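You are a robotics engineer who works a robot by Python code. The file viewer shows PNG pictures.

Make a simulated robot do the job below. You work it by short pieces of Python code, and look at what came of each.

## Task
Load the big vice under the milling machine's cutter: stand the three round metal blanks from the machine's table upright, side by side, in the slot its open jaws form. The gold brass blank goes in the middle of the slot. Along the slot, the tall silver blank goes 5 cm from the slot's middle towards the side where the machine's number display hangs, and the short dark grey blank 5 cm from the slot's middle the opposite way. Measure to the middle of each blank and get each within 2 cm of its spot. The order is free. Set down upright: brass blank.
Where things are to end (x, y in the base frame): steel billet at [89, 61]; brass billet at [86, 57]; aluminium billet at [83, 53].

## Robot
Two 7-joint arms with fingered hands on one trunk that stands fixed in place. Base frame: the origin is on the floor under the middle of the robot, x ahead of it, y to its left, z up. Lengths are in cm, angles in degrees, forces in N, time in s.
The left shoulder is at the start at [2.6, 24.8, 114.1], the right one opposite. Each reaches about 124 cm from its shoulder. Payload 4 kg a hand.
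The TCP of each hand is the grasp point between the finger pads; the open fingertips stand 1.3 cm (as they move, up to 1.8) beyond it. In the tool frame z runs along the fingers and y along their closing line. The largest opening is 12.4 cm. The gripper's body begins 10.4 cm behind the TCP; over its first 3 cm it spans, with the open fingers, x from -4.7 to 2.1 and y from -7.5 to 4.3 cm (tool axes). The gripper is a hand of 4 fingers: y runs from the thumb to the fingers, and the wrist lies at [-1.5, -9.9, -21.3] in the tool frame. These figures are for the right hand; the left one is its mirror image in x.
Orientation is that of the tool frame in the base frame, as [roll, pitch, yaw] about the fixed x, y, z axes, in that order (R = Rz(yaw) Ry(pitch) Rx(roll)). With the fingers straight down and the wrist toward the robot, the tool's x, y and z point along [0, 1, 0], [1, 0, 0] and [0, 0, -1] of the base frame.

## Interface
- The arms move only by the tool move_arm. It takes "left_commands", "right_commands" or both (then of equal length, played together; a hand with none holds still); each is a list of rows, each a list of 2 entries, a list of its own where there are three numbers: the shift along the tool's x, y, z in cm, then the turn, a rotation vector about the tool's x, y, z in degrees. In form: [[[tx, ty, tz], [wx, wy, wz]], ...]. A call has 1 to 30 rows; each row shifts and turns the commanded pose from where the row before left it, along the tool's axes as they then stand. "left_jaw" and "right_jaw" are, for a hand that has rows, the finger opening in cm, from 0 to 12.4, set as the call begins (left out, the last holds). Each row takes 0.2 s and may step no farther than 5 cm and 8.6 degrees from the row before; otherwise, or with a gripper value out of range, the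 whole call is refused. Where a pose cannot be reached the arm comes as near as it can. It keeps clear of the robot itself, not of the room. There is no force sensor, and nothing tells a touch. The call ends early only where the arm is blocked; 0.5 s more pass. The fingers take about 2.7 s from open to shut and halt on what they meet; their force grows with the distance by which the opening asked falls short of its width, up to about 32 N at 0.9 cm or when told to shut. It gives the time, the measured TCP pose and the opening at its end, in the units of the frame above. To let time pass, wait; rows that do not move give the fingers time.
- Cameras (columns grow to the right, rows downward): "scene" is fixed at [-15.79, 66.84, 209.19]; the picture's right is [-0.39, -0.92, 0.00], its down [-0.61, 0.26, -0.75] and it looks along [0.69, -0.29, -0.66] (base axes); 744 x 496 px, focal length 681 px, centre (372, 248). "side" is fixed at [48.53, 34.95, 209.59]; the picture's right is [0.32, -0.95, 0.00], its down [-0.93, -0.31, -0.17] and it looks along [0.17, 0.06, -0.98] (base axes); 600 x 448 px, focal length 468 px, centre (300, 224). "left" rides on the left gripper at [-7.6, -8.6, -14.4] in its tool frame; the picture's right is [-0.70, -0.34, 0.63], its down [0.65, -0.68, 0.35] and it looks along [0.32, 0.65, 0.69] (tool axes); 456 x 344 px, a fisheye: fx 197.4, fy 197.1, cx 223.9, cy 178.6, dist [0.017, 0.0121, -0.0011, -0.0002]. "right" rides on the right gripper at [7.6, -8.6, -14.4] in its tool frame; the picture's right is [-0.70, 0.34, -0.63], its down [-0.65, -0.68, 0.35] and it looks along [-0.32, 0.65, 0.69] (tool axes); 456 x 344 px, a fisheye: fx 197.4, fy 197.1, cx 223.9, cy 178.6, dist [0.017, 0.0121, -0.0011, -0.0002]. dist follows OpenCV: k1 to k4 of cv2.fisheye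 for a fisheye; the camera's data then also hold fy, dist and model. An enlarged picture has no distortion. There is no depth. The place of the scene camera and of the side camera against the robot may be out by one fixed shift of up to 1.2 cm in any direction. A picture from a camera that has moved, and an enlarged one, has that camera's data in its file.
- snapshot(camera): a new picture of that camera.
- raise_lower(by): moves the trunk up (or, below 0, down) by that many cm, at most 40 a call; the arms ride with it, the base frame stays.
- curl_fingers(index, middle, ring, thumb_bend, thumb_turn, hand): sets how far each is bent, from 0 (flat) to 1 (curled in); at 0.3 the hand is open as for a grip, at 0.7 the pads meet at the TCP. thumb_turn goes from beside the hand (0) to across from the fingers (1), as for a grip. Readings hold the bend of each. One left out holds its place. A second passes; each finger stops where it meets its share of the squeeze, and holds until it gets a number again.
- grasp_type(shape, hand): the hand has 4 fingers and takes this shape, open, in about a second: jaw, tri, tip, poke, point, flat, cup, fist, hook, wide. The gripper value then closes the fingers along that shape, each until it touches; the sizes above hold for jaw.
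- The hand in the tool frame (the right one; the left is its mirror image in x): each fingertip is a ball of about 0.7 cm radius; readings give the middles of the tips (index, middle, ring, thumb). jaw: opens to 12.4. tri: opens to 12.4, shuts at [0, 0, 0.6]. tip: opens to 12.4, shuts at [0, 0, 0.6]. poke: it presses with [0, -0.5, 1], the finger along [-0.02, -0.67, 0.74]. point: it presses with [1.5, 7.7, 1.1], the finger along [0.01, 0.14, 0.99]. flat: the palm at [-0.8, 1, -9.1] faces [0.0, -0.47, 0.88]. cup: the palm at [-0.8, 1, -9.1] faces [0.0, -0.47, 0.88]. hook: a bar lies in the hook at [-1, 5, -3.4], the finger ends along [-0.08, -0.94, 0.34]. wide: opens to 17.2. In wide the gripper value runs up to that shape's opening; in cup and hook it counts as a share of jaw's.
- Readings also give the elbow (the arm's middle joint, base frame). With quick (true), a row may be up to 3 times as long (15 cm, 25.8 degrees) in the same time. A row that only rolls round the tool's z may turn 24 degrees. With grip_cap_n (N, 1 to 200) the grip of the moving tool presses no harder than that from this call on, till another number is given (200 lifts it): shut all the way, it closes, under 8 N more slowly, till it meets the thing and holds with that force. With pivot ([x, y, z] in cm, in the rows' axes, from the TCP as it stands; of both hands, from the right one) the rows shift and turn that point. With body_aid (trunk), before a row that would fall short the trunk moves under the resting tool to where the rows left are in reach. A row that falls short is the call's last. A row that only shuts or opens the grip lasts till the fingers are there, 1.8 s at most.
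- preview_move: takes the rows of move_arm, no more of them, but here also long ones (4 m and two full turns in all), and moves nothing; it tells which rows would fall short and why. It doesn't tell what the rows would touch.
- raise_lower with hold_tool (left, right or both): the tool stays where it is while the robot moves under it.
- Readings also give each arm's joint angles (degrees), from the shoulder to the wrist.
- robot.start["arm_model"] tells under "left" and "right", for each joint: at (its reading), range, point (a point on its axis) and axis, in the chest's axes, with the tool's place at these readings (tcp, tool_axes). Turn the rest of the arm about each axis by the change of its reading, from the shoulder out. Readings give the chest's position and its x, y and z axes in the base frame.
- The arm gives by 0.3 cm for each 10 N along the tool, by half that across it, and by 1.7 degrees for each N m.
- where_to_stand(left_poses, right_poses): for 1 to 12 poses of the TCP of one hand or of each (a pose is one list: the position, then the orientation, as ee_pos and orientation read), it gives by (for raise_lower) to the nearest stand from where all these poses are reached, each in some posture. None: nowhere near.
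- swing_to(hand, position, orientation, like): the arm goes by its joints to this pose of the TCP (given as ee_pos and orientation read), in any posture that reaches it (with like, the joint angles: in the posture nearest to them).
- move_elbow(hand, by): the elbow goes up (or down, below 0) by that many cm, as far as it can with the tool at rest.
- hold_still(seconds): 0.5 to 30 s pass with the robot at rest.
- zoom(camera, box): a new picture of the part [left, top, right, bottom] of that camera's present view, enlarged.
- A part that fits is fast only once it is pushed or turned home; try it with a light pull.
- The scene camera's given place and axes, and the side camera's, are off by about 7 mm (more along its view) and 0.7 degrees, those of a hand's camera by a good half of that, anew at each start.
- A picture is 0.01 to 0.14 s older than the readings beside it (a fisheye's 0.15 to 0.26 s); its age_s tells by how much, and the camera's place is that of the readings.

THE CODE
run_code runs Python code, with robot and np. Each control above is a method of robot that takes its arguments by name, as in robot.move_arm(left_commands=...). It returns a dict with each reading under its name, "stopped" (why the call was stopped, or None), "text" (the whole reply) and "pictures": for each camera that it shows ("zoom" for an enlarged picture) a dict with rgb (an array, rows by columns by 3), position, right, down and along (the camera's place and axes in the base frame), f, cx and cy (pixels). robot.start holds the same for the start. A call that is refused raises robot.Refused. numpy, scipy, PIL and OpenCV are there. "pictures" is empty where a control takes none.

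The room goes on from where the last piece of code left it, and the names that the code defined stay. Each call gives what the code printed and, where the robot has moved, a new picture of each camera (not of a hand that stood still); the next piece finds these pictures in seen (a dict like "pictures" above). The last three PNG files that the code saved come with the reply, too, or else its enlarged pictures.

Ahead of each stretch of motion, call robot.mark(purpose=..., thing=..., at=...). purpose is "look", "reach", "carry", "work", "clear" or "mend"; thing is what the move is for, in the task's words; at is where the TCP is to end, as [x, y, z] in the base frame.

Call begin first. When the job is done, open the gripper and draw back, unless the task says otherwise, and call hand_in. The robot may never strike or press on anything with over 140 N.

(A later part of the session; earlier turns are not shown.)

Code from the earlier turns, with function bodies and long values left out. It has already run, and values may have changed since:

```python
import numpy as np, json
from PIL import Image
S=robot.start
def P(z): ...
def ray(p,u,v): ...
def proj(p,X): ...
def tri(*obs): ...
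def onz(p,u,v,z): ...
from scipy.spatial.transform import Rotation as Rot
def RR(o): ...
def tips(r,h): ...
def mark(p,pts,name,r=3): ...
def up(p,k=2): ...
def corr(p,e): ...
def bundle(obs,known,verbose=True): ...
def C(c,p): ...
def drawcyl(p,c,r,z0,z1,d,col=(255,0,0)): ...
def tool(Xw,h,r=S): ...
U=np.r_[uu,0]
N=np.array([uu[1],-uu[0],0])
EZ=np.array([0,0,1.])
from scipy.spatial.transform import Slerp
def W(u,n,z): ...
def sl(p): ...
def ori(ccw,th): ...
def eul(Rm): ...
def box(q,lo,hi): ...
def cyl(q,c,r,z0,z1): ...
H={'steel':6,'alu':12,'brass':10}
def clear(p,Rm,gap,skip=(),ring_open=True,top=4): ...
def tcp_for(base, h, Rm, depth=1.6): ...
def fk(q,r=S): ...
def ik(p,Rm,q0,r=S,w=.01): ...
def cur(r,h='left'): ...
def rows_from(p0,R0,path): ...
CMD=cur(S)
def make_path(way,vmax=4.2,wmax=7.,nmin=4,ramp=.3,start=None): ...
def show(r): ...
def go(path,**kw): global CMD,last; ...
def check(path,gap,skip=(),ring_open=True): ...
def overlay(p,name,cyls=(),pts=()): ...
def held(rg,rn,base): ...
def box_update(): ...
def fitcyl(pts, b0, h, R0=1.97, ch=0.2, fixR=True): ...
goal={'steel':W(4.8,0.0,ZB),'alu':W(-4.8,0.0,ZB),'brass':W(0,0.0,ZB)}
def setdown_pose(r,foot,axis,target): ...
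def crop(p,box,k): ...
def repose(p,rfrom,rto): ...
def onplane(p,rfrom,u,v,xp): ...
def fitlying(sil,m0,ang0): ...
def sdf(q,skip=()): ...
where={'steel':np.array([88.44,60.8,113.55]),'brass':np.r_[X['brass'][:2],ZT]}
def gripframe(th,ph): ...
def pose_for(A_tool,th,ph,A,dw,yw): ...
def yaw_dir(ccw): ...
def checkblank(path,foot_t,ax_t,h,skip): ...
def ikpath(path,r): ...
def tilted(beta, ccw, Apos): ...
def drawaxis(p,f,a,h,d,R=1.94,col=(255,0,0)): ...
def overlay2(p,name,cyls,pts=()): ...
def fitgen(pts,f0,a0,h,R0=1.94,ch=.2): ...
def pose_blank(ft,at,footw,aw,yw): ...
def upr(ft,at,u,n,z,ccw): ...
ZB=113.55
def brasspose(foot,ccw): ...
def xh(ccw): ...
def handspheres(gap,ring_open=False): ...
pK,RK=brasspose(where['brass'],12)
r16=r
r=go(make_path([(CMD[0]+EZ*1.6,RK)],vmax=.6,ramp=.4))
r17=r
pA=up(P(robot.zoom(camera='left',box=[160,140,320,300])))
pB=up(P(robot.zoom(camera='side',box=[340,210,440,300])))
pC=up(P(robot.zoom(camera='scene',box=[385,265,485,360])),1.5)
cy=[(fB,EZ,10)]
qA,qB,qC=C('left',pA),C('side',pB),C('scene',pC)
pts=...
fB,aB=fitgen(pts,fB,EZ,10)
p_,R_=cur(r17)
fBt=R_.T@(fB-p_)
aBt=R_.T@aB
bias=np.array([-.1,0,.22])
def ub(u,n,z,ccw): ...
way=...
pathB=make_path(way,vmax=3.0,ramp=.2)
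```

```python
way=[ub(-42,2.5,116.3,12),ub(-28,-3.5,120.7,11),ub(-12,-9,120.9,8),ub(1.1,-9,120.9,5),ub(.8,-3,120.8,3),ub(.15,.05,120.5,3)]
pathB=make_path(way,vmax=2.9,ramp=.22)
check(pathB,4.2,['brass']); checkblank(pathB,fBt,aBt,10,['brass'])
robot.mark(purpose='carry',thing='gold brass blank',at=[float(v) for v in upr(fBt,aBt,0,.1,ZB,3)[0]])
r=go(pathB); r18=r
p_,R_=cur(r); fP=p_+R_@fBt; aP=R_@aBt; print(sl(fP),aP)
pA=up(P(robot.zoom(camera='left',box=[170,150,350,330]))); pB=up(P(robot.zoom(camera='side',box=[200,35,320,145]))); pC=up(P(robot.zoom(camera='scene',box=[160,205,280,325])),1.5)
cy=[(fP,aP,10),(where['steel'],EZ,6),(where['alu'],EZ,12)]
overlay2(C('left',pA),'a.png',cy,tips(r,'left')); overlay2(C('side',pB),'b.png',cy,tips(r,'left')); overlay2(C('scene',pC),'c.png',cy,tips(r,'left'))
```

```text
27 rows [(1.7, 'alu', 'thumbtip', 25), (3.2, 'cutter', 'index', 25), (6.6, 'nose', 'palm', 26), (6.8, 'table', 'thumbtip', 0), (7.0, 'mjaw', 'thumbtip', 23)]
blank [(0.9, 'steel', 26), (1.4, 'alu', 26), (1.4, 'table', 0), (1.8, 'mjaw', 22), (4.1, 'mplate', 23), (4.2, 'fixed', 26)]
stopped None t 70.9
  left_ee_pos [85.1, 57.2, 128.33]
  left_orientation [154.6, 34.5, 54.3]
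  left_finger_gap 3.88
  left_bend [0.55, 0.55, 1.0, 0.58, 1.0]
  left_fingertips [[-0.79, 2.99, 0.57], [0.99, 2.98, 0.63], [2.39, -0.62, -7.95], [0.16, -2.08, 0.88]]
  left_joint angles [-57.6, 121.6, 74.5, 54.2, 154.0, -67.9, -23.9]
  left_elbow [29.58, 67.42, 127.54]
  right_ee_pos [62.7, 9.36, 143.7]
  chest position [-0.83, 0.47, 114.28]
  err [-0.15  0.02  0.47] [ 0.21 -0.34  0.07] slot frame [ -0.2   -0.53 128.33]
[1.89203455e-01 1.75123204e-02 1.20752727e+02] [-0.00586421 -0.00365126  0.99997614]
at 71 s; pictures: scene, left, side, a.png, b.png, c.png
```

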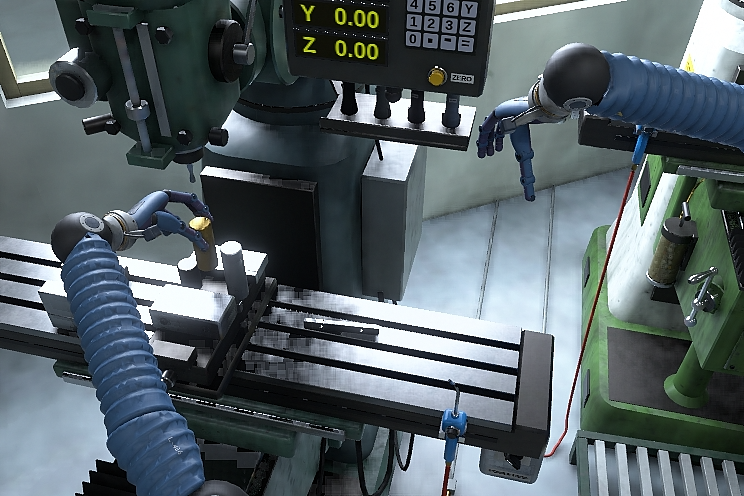

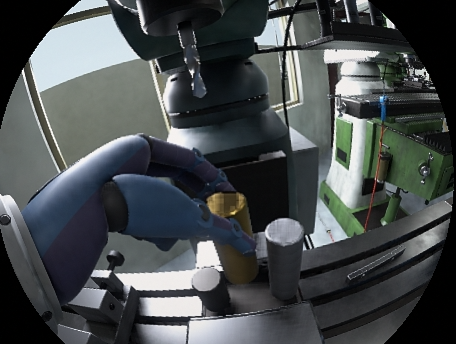

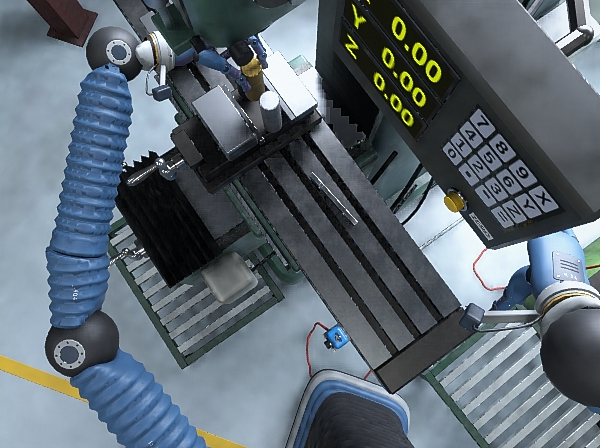

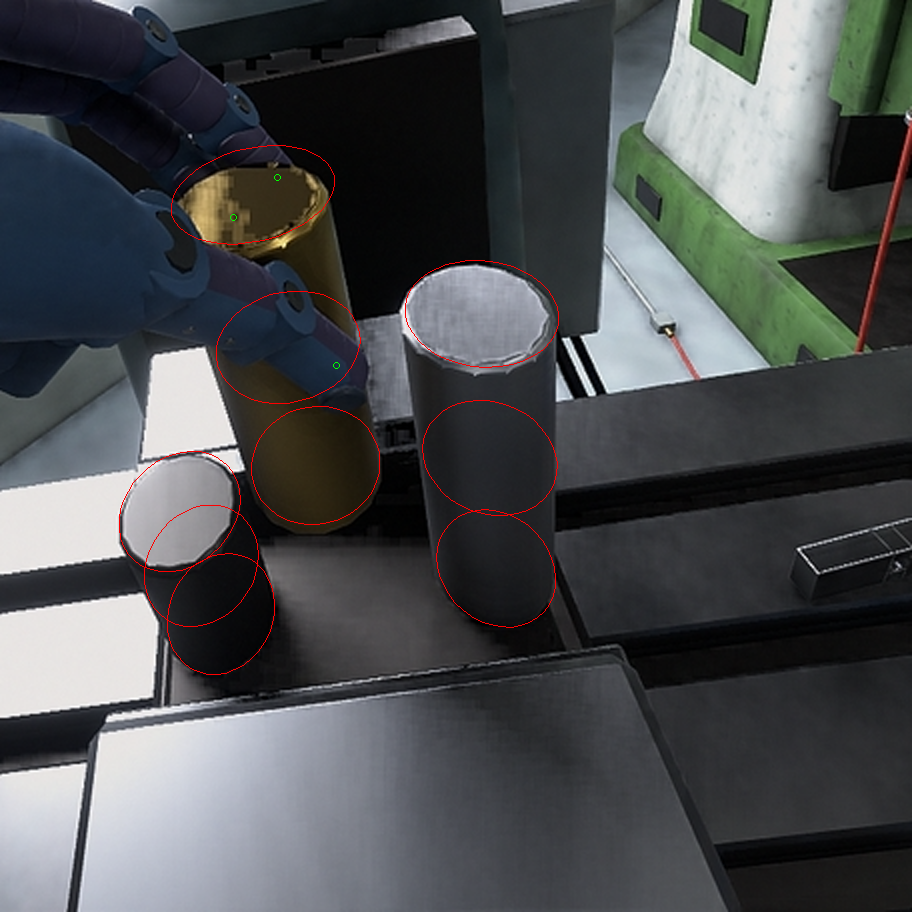

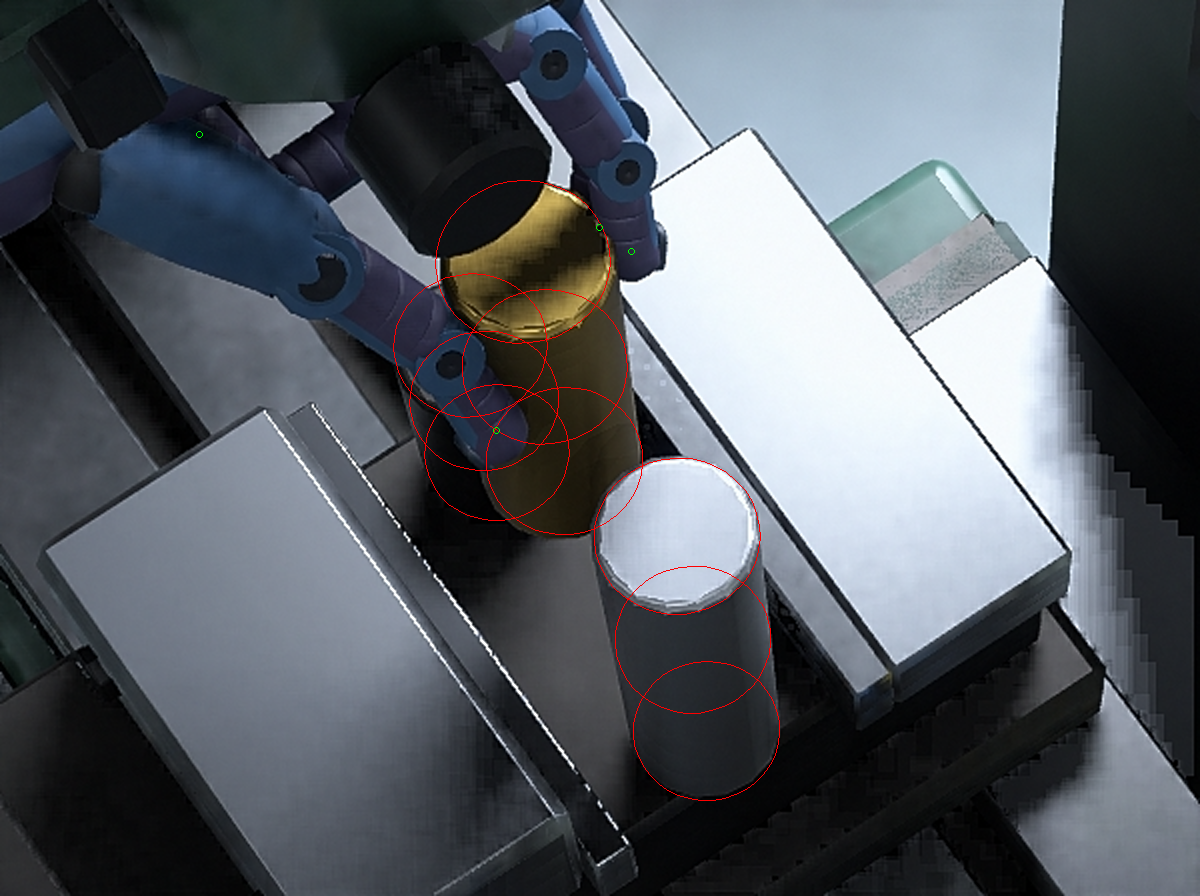

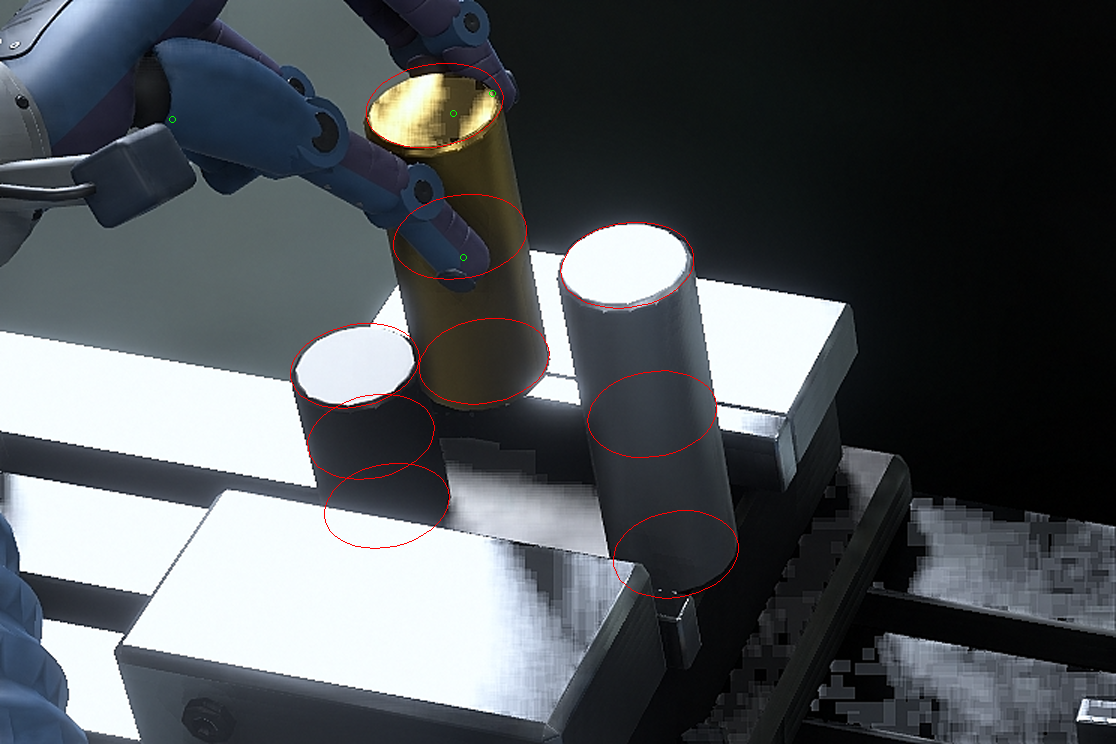

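```python
qA,qB,qC=C('left',pA),C('side',pB),C('scene',pC)
pts=[(qA,u,v,'s') for u,v in((335,230),(350,305),(376,430),(378,485),(350,522),(312,533),(270,516),(248,475),(225,405),(325,190),(240,166),(195,185))]
pts+=[(qB,u,v,'s') for u,v in((613,260),(622,320),(638,420),(560,538),(515,528),(487,500),(440,270),(575,192))]
pts+=[(qC,u,v,'s') for u,v in((440,72),(503,115),(520,200),(540,305),(546,362),(515,399),(470,409),(430,396),(408,320),(393,250),(365,125))]
fB,aB=fitgen(pts,fP,aP,10)
goal['brass']=W(-.05,.1,ZB)
pc_,Rc_,(pn,Rn)=setdown_pose(r18,fB,aB,goal['brass']-EZ*0.12)
p_,R_=cur(r18); fBt=R_.T@(fB-p_); aBt=R_.T@aB
print(pn,eul(Rn),clear(pn,Rn,4.2,['brass']),clear(pn,Rn,6.8,['brass']))
path=make_path([(pc_+EZ*6.2,Rc_),(pc_+EZ*3,Rc_),(pc_,Rc_)],vmax=1.2,wmax=2.5,ramp=.4)
checkblank(path,fBt,aBt,10,['brass'])
assert np.linalg.norm(fB-fP)<.8 and aB[2]>.995
robot.mark(purpose='carry',thing='gold brass blank',at=[float(v) for v in pn])
r=go(path); r19=r
pA=up(P(robot.zoom(camera='left',box=[170,150,350,330]))); pB=up(P(robot.zoom(camera='side',box=[200,35,320,145]))); pC=up(P(robot.zoom(camera='scene',box=[160,205,280,325])),1.5)
cy=[(goal['brass'],EZ,10),(where['steel'],EZ,6),(where['alu'],EZ,12)]
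overlay2(C('left',pA),'a.png',cy,tips(r,'left')); overlay2(C('side',pB),'b.png',cy,tips(r,'left')); overlay2(C('scene',pC),'c.png',cy,tips(r,'left'))
```

```text
foot [ 85.64  57.27 120.41] [  0.17  -0.14 120.41] axis [ 0.039 -0.005  0.999] tilt u,n [1.1 2. ] res [ 0.02  0.02  0.03 -0.03  0.01  0.03  0.01  0.04  0.04 -0.02 -0.06 -0.03
 -0.04  0.    0.1  -0.03  0.03  0.07  0.02  0.05  0.04 -0.    0.03  0.04
 -0.06 -0.03 -0.01 -0.02 -0.04 -0.04  0.01]
[ 84.85075764  56.91631549 121.31902664] [152.22684652  33.3982855   52.97450464] [(1.2, 'alu', 'thumbtip'), (1.3, 'mjaw', 'thumb'), (2.6, 'steel', 'middle'), (2.7, 'mplate', 'thumb')] [(0.1, 'mjaw', 'thumb'), (2.1, 'mplate', 'thumb'), (2.4, 'alu', 'thumb'), (2.8, 'steel', 'ring')]
blank [(-0.6, 'bed', 9), (0.6, 'steel', 0), (1.1, 'alu', 3), (1.4, 'fixed', 9), (1.8, 'mplate', 9), (2.8, 'mjaw', 2)]
stopped None t 73.1
  left_ee_pos [84.86, 56.77, 121.43]
  left_orientation [152.4, 33.8, 52.9]
  left_finger_gap 3.95
  left_bend [0.55, 0.56, 1.0, 0.57, 1.0]
  left_fingertips [[-0.84, 2.83, 0.59], [0.93, 2.89, 0.54], [2.39, -0.62, -7.95], [-0.03, -2.15, 0.93]]
  left_joint angles [-62.0, 117.6, 74.8, 61.0, 155.8, -61.8, -28.7]
  left_elbow [27.6, 69.27, 124.23]
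  right_ee_pos [62.69, 9.42, 143.76]
  chest position [-0.85, 0.46, 114.29]
  err [-0.14 -0.12  0.58] [-0.03  0.02 -0.09] slot frame [ -0.69  -0.47 121.43]
at 73 s; pictures: scene, left, side, a.png, b.png, c.png
```

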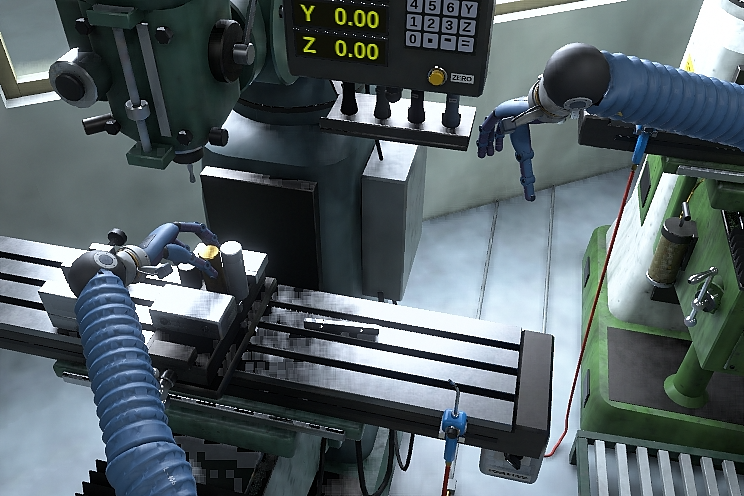

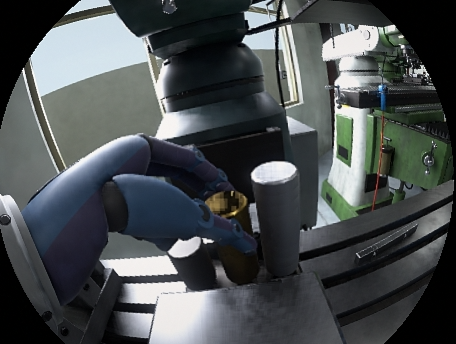

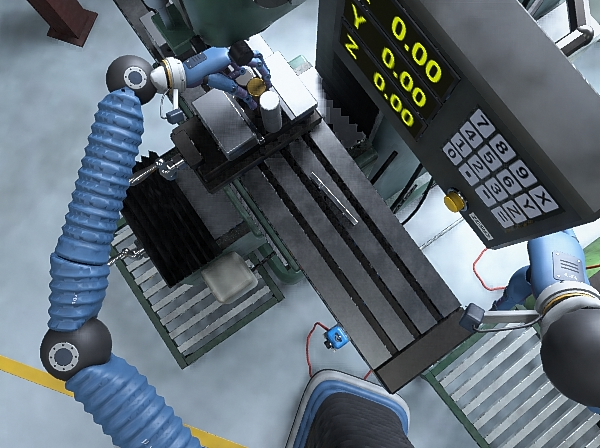

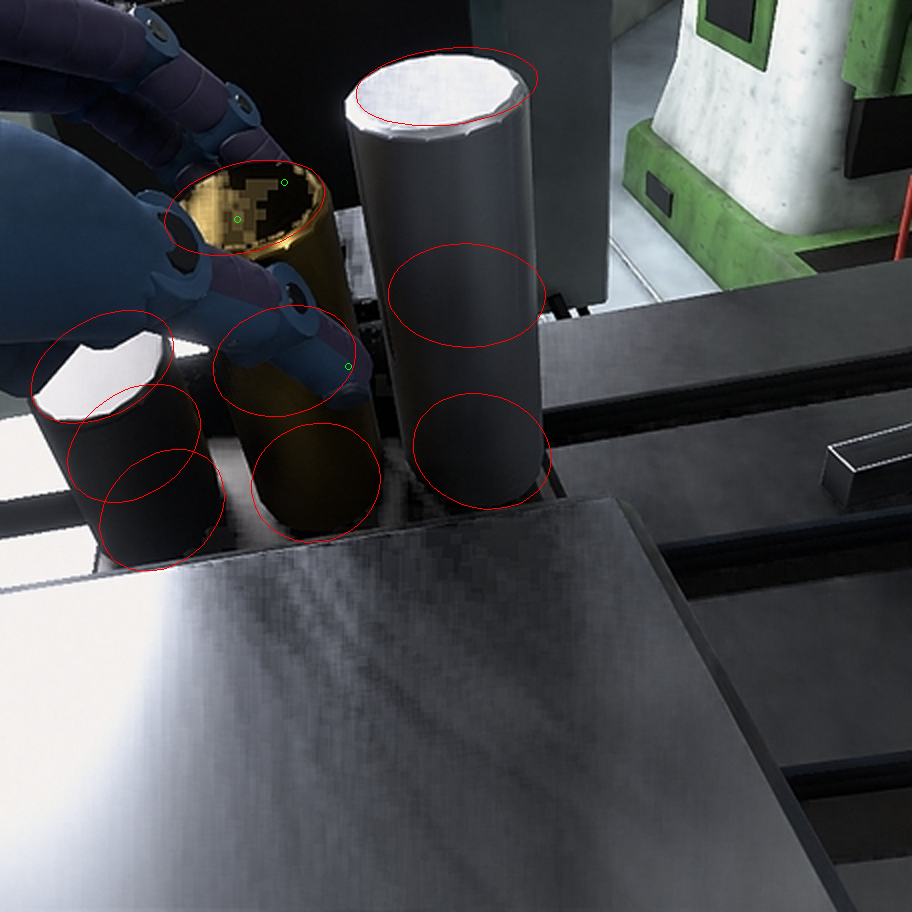

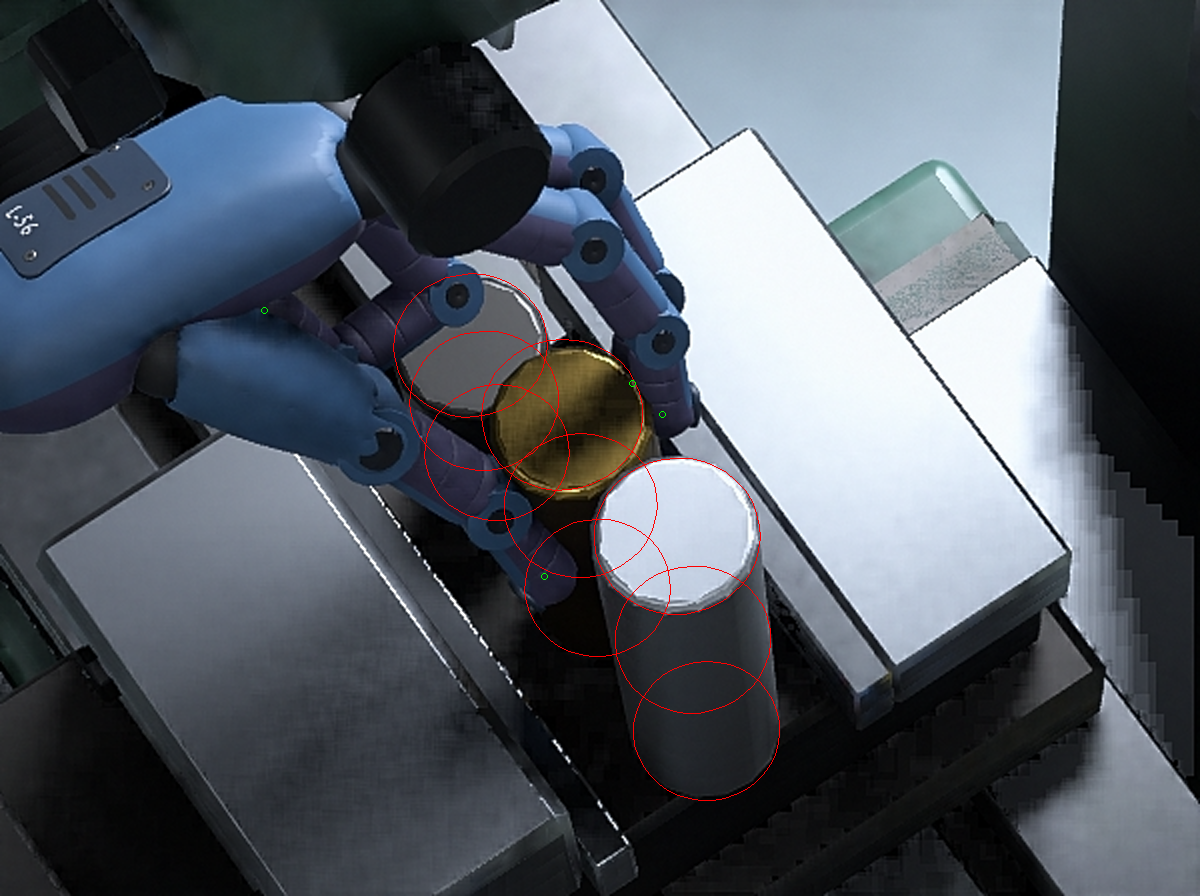

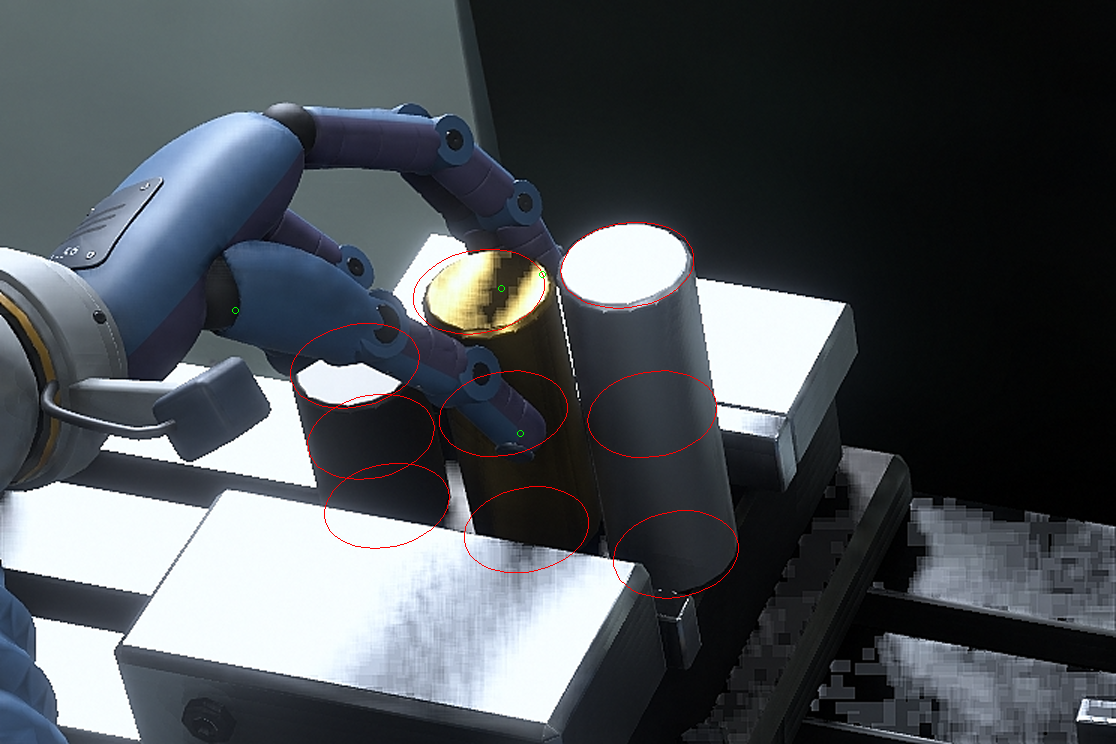

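```python
topB,e=tri((C('side',pB),572,420),(C('scene',pC),488,289)); print('brass top',topB,sl(topB).round(2),e)
where['brass']=np.r_[topB[:2],ZB]
p0,R0=CMD
Rend=Slerp([0,1],Rot.from_matrix([R0,upr(fBt,aBt,0,0,ZB,30)[1]]))(1).as_matrix()
pend=W(1,-20,132)
pathE=make_path([(p0+EZ*3.5+U*.8,R0),(p0+EZ*7.5+U*1.8,R0),(W(1.5,-8,130.5),R0),(pend,Rend)],vmax=3,wmax=6,ramp=.3)
check(pathE,6.6); print([sl(p).round(1).tolist() for p,_ in pathE])
pv=robot.preview_move(left_commands=rows_from(*CMD,pathE))['text']; print(pv)
assert topB[2]<123.8 and 'every row is in reach' in pv
robot.mark(purpose='clear',thing='gold brass blank',at=[float(v) for v in pend])
r=go([CMD],left_jaw=6.6); r20=r
pA=up(P(robot.zoom(camera='left',box=[170,150,350,330]))); pB=up(P(robot.zoom(camera='side',box=[200,35,320,145]))); pC=up(P(robot.zoom(camera='scene',box=[160,205,280,325])),1.5)
cy=[(where[k],EZ,H[k]) for k in H]
overlay2(C('left',pA),'a.png',[],tips(r,'left')); overlay2(C('side',pB),'b.png',cy,tips(r,'left')); overlay2(C('scene',pC),'c.png',cy,tips(r,'left'))
```

```text
brass top [ 85.64  56.68 123.6 ] [ -0.3    0.21 123.6 ] [0.01, 0.01]
14 rows [(0.1, 'mjaw', 'thumb', 0), (0.3, 'brass', 'index', 0), (1.9, 'mplate', 'thumb', 0), (2.3, 'alu', 'thumb', 0), (2.5, 'steel', 'ring', 0)]
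[[-0.5, -0.4, 121.0], [-0.3, -0.4, 121.8], [0.1, -0.4, 123.5], [0.7, -0.4, 126.0], [1.2, -1.6, 128.3], [1.4, -4.2, 129.4], [1.4, -6.9, 130.0], [1.4, -9.6, 130.5], [1.3, -12.4, 131.0], [1.2, -15.1, 131.4], [1.1, -17.6, 131.7], [1.0, -19.2, 131.9], [1.0, -19.9, 132.0], [1.0, -20.0, 132.0]]
every row is in reach
left fingertips at the last pose, as now bent (base frame): [[72.8, 68.9, 133.4], [73.0, 70.3, 132.5], [66.8, 76.0, 136.7], [68.4, 68.9, 130.8]]
stopped None t 75.3
  left_ee_pos [85.05, 56.84, 121.32]
  left_orientation [152.3, 33.8, 52.8]
  left_finger_gap 6.67
  left_bend [0.48, 0.49, 0.95, 0.48, 1.0]
  left_fingertips [[-0.8, 4.09, 0.44], [0.93, 3.93, 0.52], [2.45, -1.13, -6.74], [0.01, -4.15, 0.64]]
  left_joint angles [-62.3, 117.8, 74.9, 60.4, 156.1, -61.8, -29.0]
  left_elbow [28.18, 69.0, 124.33]
  right_ee_pos [62.7, 9.43, 143.75]
  chest position [-0.95, 0.34, 114.31]
  err [ 0.05 -0.05  0.47] [-0.08 -0.04 -0.13] slot frame [ -0.52  -0.36 121.32]
at 75 s; pictures: scene, left, side, a.png, b.png, c.png
```

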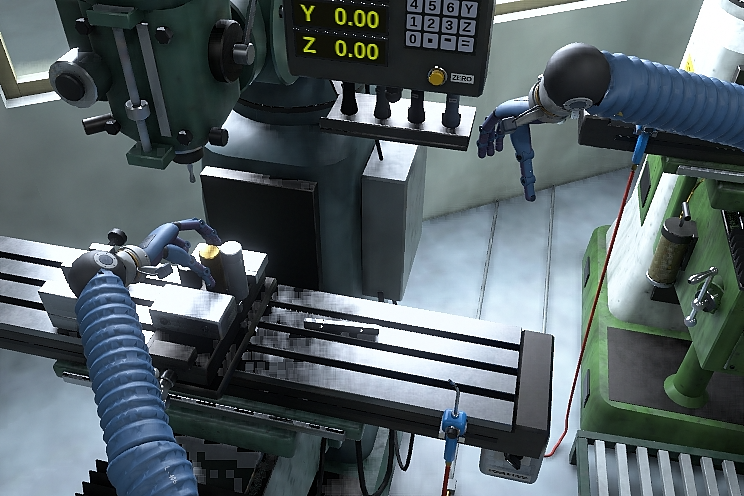

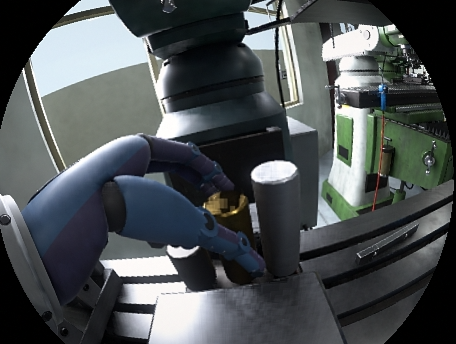

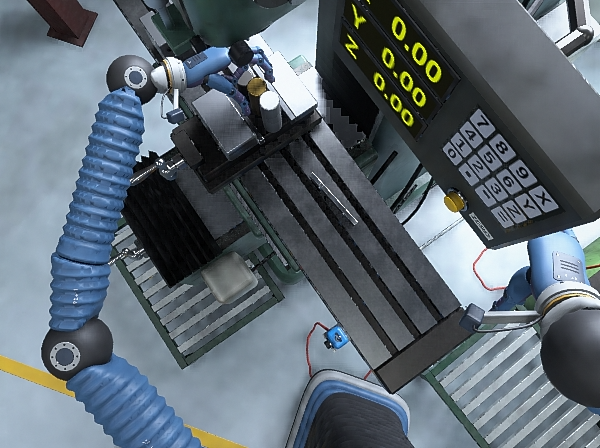

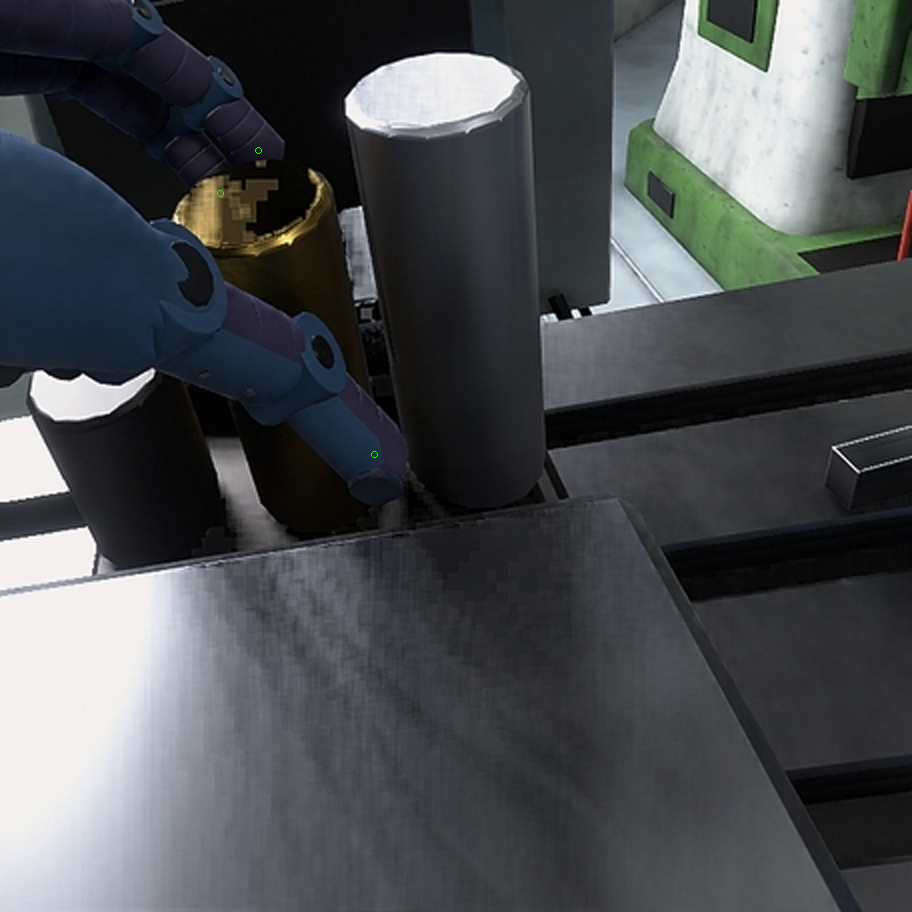

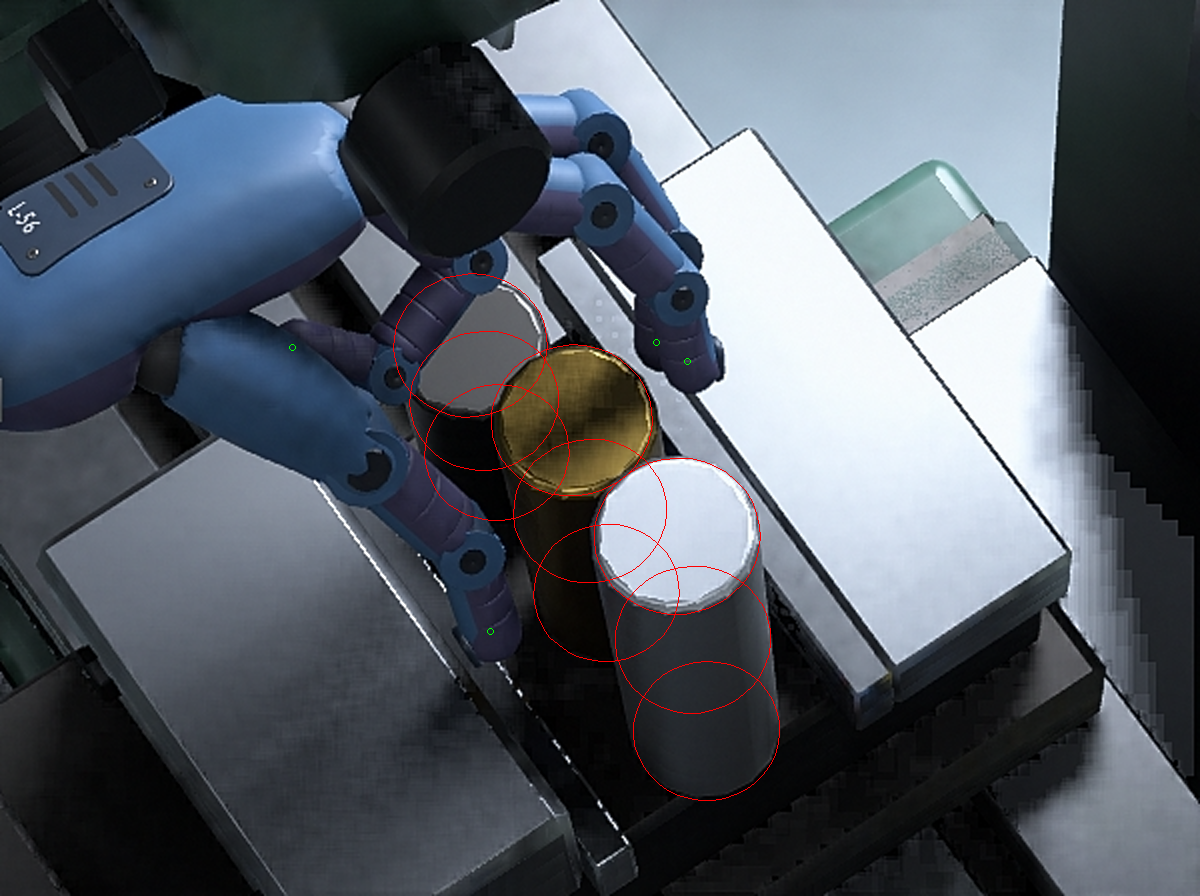

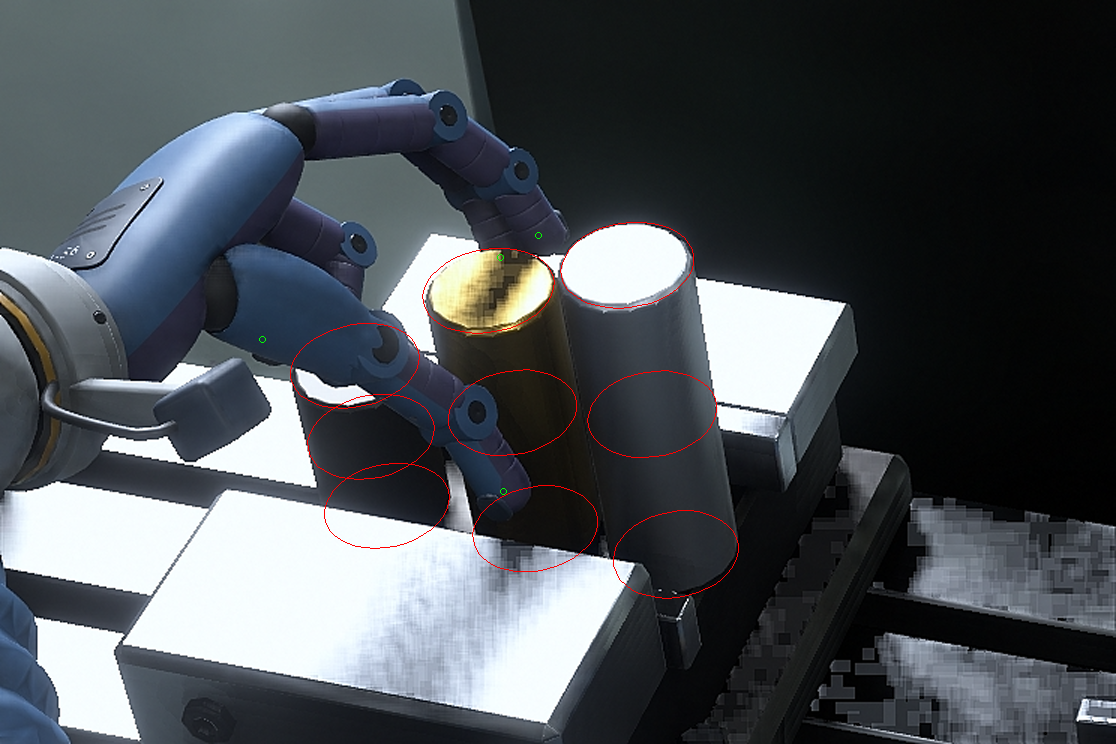

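```python
p0,R0=CMD
pE1=make_path([(p0+EZ*4+U*.7,R0),(p0+EZ*7.3+U*1.6-N*.6,R0)],vmax=2.6,ramp=.3)
pE2=make_path([(W(1.5,-8,130.3),R0),(pend,Rend)],vmax=3.8,wmax=7,ramp=.3,start=pE1[-1])
check(pE1,6.6); check(pE2,12.4)
r=go(pE1); assert not r['stopped']
r=go(pE2,left_jaw=12.4); r21=r
pB=up(P(robot.zoom(camera='side',box=[200,45,320,155]))); pC=up(P(robot.zoom(camera='scene',box=[160,215,280,335])),1.5)
cy=[(where[k],EZ,H[k]) for k in H]
overlay2(C('side',pB),'b.png',cy); overlay2(C('scene',pC),'c.png',cy)
```

```text
5 rows [(0.4, 'brass', 'index', 0), (0.4, 'mjaw', 'thumb', 0), (2.3, 'alu', 'thumb', 0), (2.4, 'mplate', 'thumb', 0), (3.0, 'steel', 'ring', 0)]
8 rows [(3.7, 'cutter', 'index', 1), (5.0, 'brass', 'thumb', 0), (5.7, 'mjaw', 'thumb', 0), (5.8, 'alu', 'thumb', 0), (6.7, 'nose', 'index', 0)]
stopped None t 76.7
  left_ee_pos [85.42, 58.63, 128.39]
  left_orientation [152.3, 33.8, 52.6]
  left_finger_gap 6.67
  left_bend [0.48, 0.49, 0.95, 0.48, 1.0]
  left_fingertips [[-0.8, 4.09, 0.44], [0.93, 3.93, 0.52], [2.45, -1.13, -6.74], [0.01, -4.15, 0.64]]
  left_joint angles [-58.4, 121.8, 75.0, 51.9, 155.7, -68.4, -26.8]
  left_elbow [30.14, 66.97, 127.39]
  right_ee_pos [62.71, 9.44, 143.74]
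  chest position [-0.93, 0.33, 114.31]
  err [-0.04  0.09  0.24] [-0.08 -0.04 -0.33] slot frame [  1.14  -1.12 128.39]
stopped None t 78.7
  left_ee_pos [70.05, 69.75, 132.43]
  left_orientation [152.2, 33.5, 79.9]
  left_finger_gap 11.53
  left_bend [0.3, 0.3, 0.95, 0.12, 0.98]
  left_fingertips [[-0.81, 6.77, 0.52], [0.97, 6.87, 0.54], [2.45, -1.13, -6.74], [-0.07, -6.98, 0.05]]
  left_joint angles [-35.0, 98.1, 67.1, 80.2, 123.3, -55.3, 6.5]
  left_elbow [10.8, 75.8, 121.78]
  right_ee_pos [62.77, 9.35, 143.69]
  chest position [-0.85, 0.4, 114.28]
  err [-0.06  0.07  0.43] [-0.1  -0.   -0.09] slot frame [  1.02 -20.09 132.43]
at 79 s; pictures: scene, left, side, b.png, c.png
```

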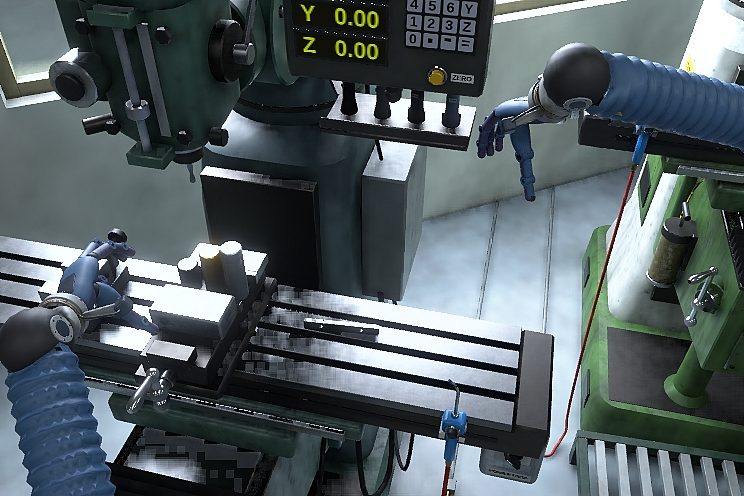

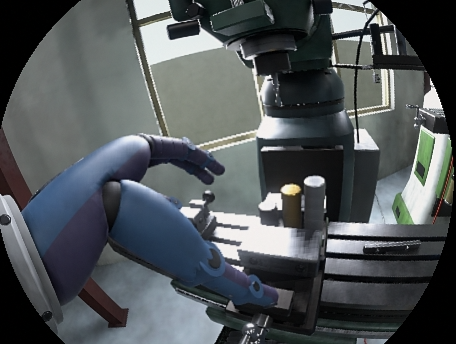

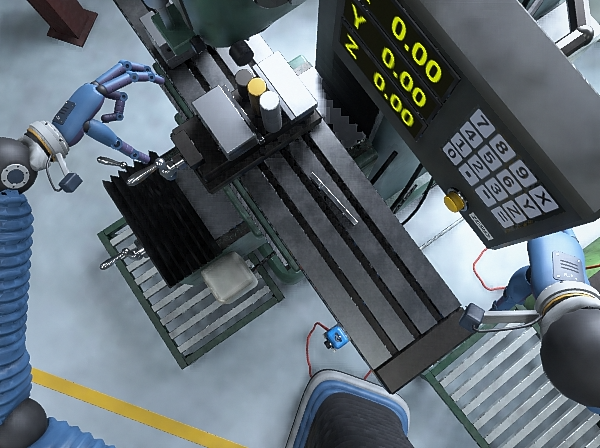

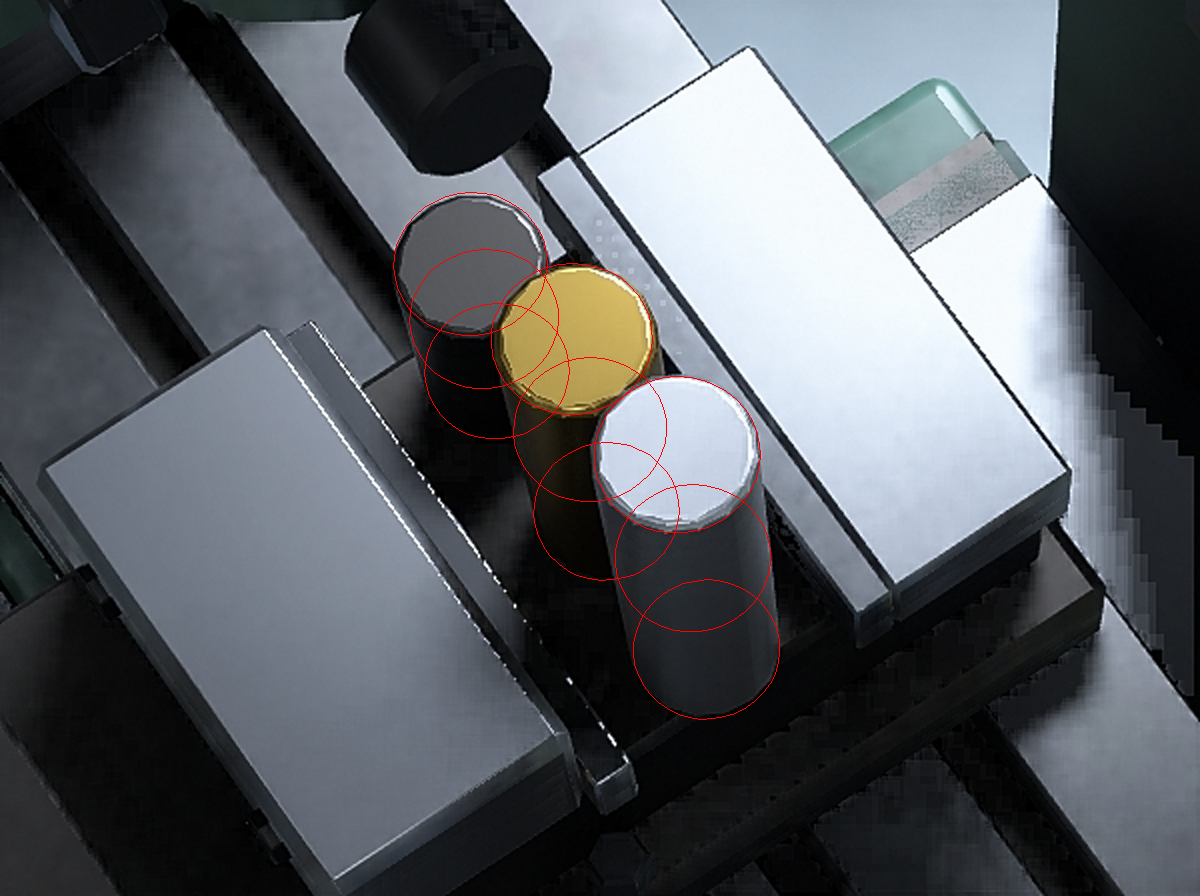

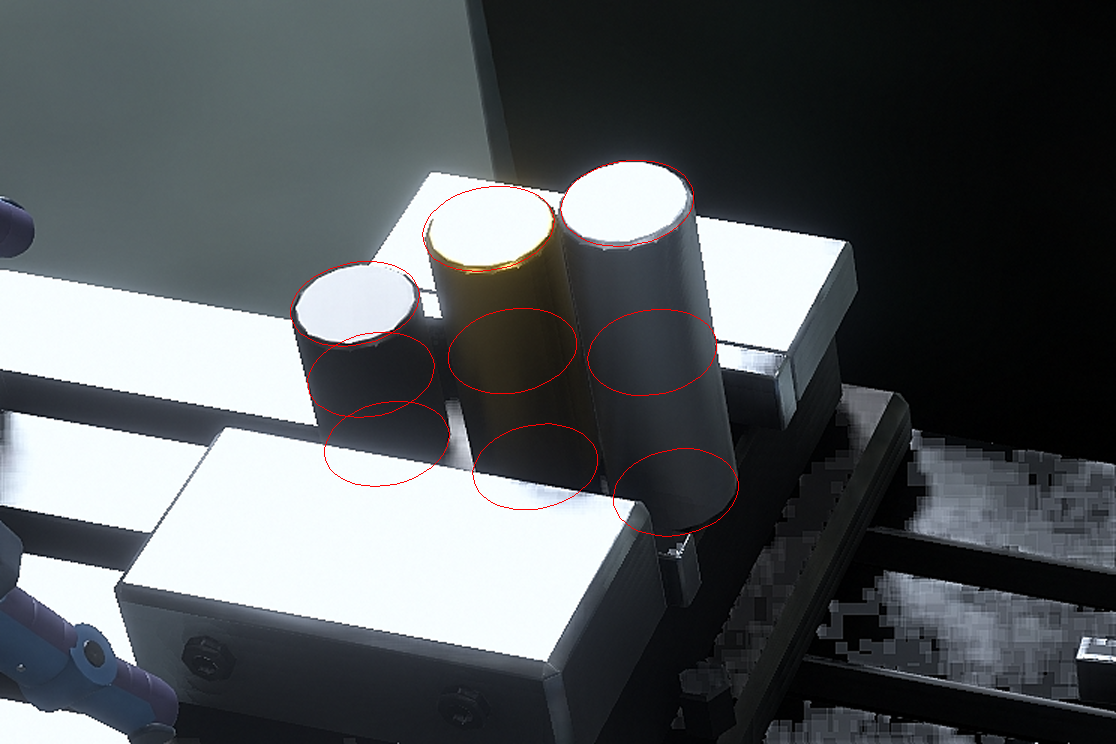

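```python
for k,a,b,g in (('steel',(471,262),(356,303),(89,61)),('brass',(575,338),(490,227),(86,57)),('alu',(677,451),(626,202),(83,53))):
    w,e=tri((C('side',pB),*a),(C('scene',pC),*b)); print(k,w,'slot',sl(w).round(2),'off task figure',np.linalg.norm(w[:2]-g).round(2),e)
s1=robot.snapshot(camera='scene')['pictures']['scene']['rgb']; s2=robot.snapshot(camera='side')['pictures']['side']['rgb']
d1=np.abs(s1.astype(int)-S['pictures']['scene']['rgb']).max(2); d2=np.abs(s2.astype(int)-S['pictures']['side']['rgb']).max(2)
Image.fromarray(np.hstack([np.clip(d1*2,0,255),np.pad(np.clip(d2*2,0,255),((0,48),(0,0)))]).astype(np.uint8)).save('a.png')
```

```text
steel [ 88.48  60.79 119.54] slot [4.6900e+00 7.0000e-02 1.1954e+02] off task figure 0.56 [0.02, 0.02]
brass [ 85.69  56.63 123.54] slot [ -0.32   0.28 123.54] off task figure 0.48 [0.01, 0.01]
alu [ 82.95  52.9  125.52] slot [ -4.94   0.28 125.52] off task figure 0.11 [0.01, 0.01]
at 81 s; pictures: a.png
```

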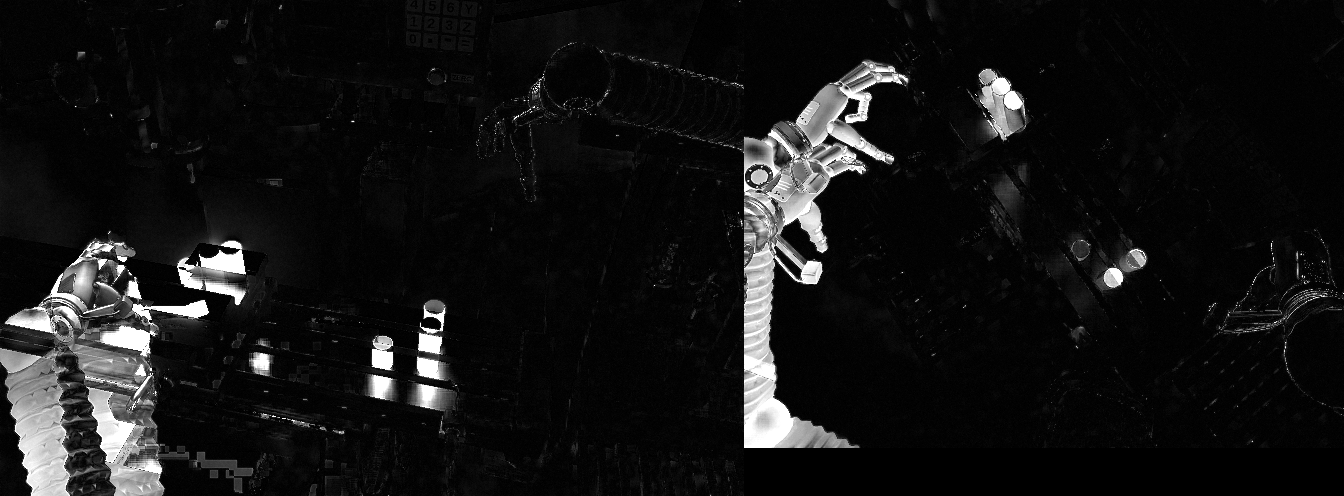

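Request:
hand_in()

```text
Handed in.
```

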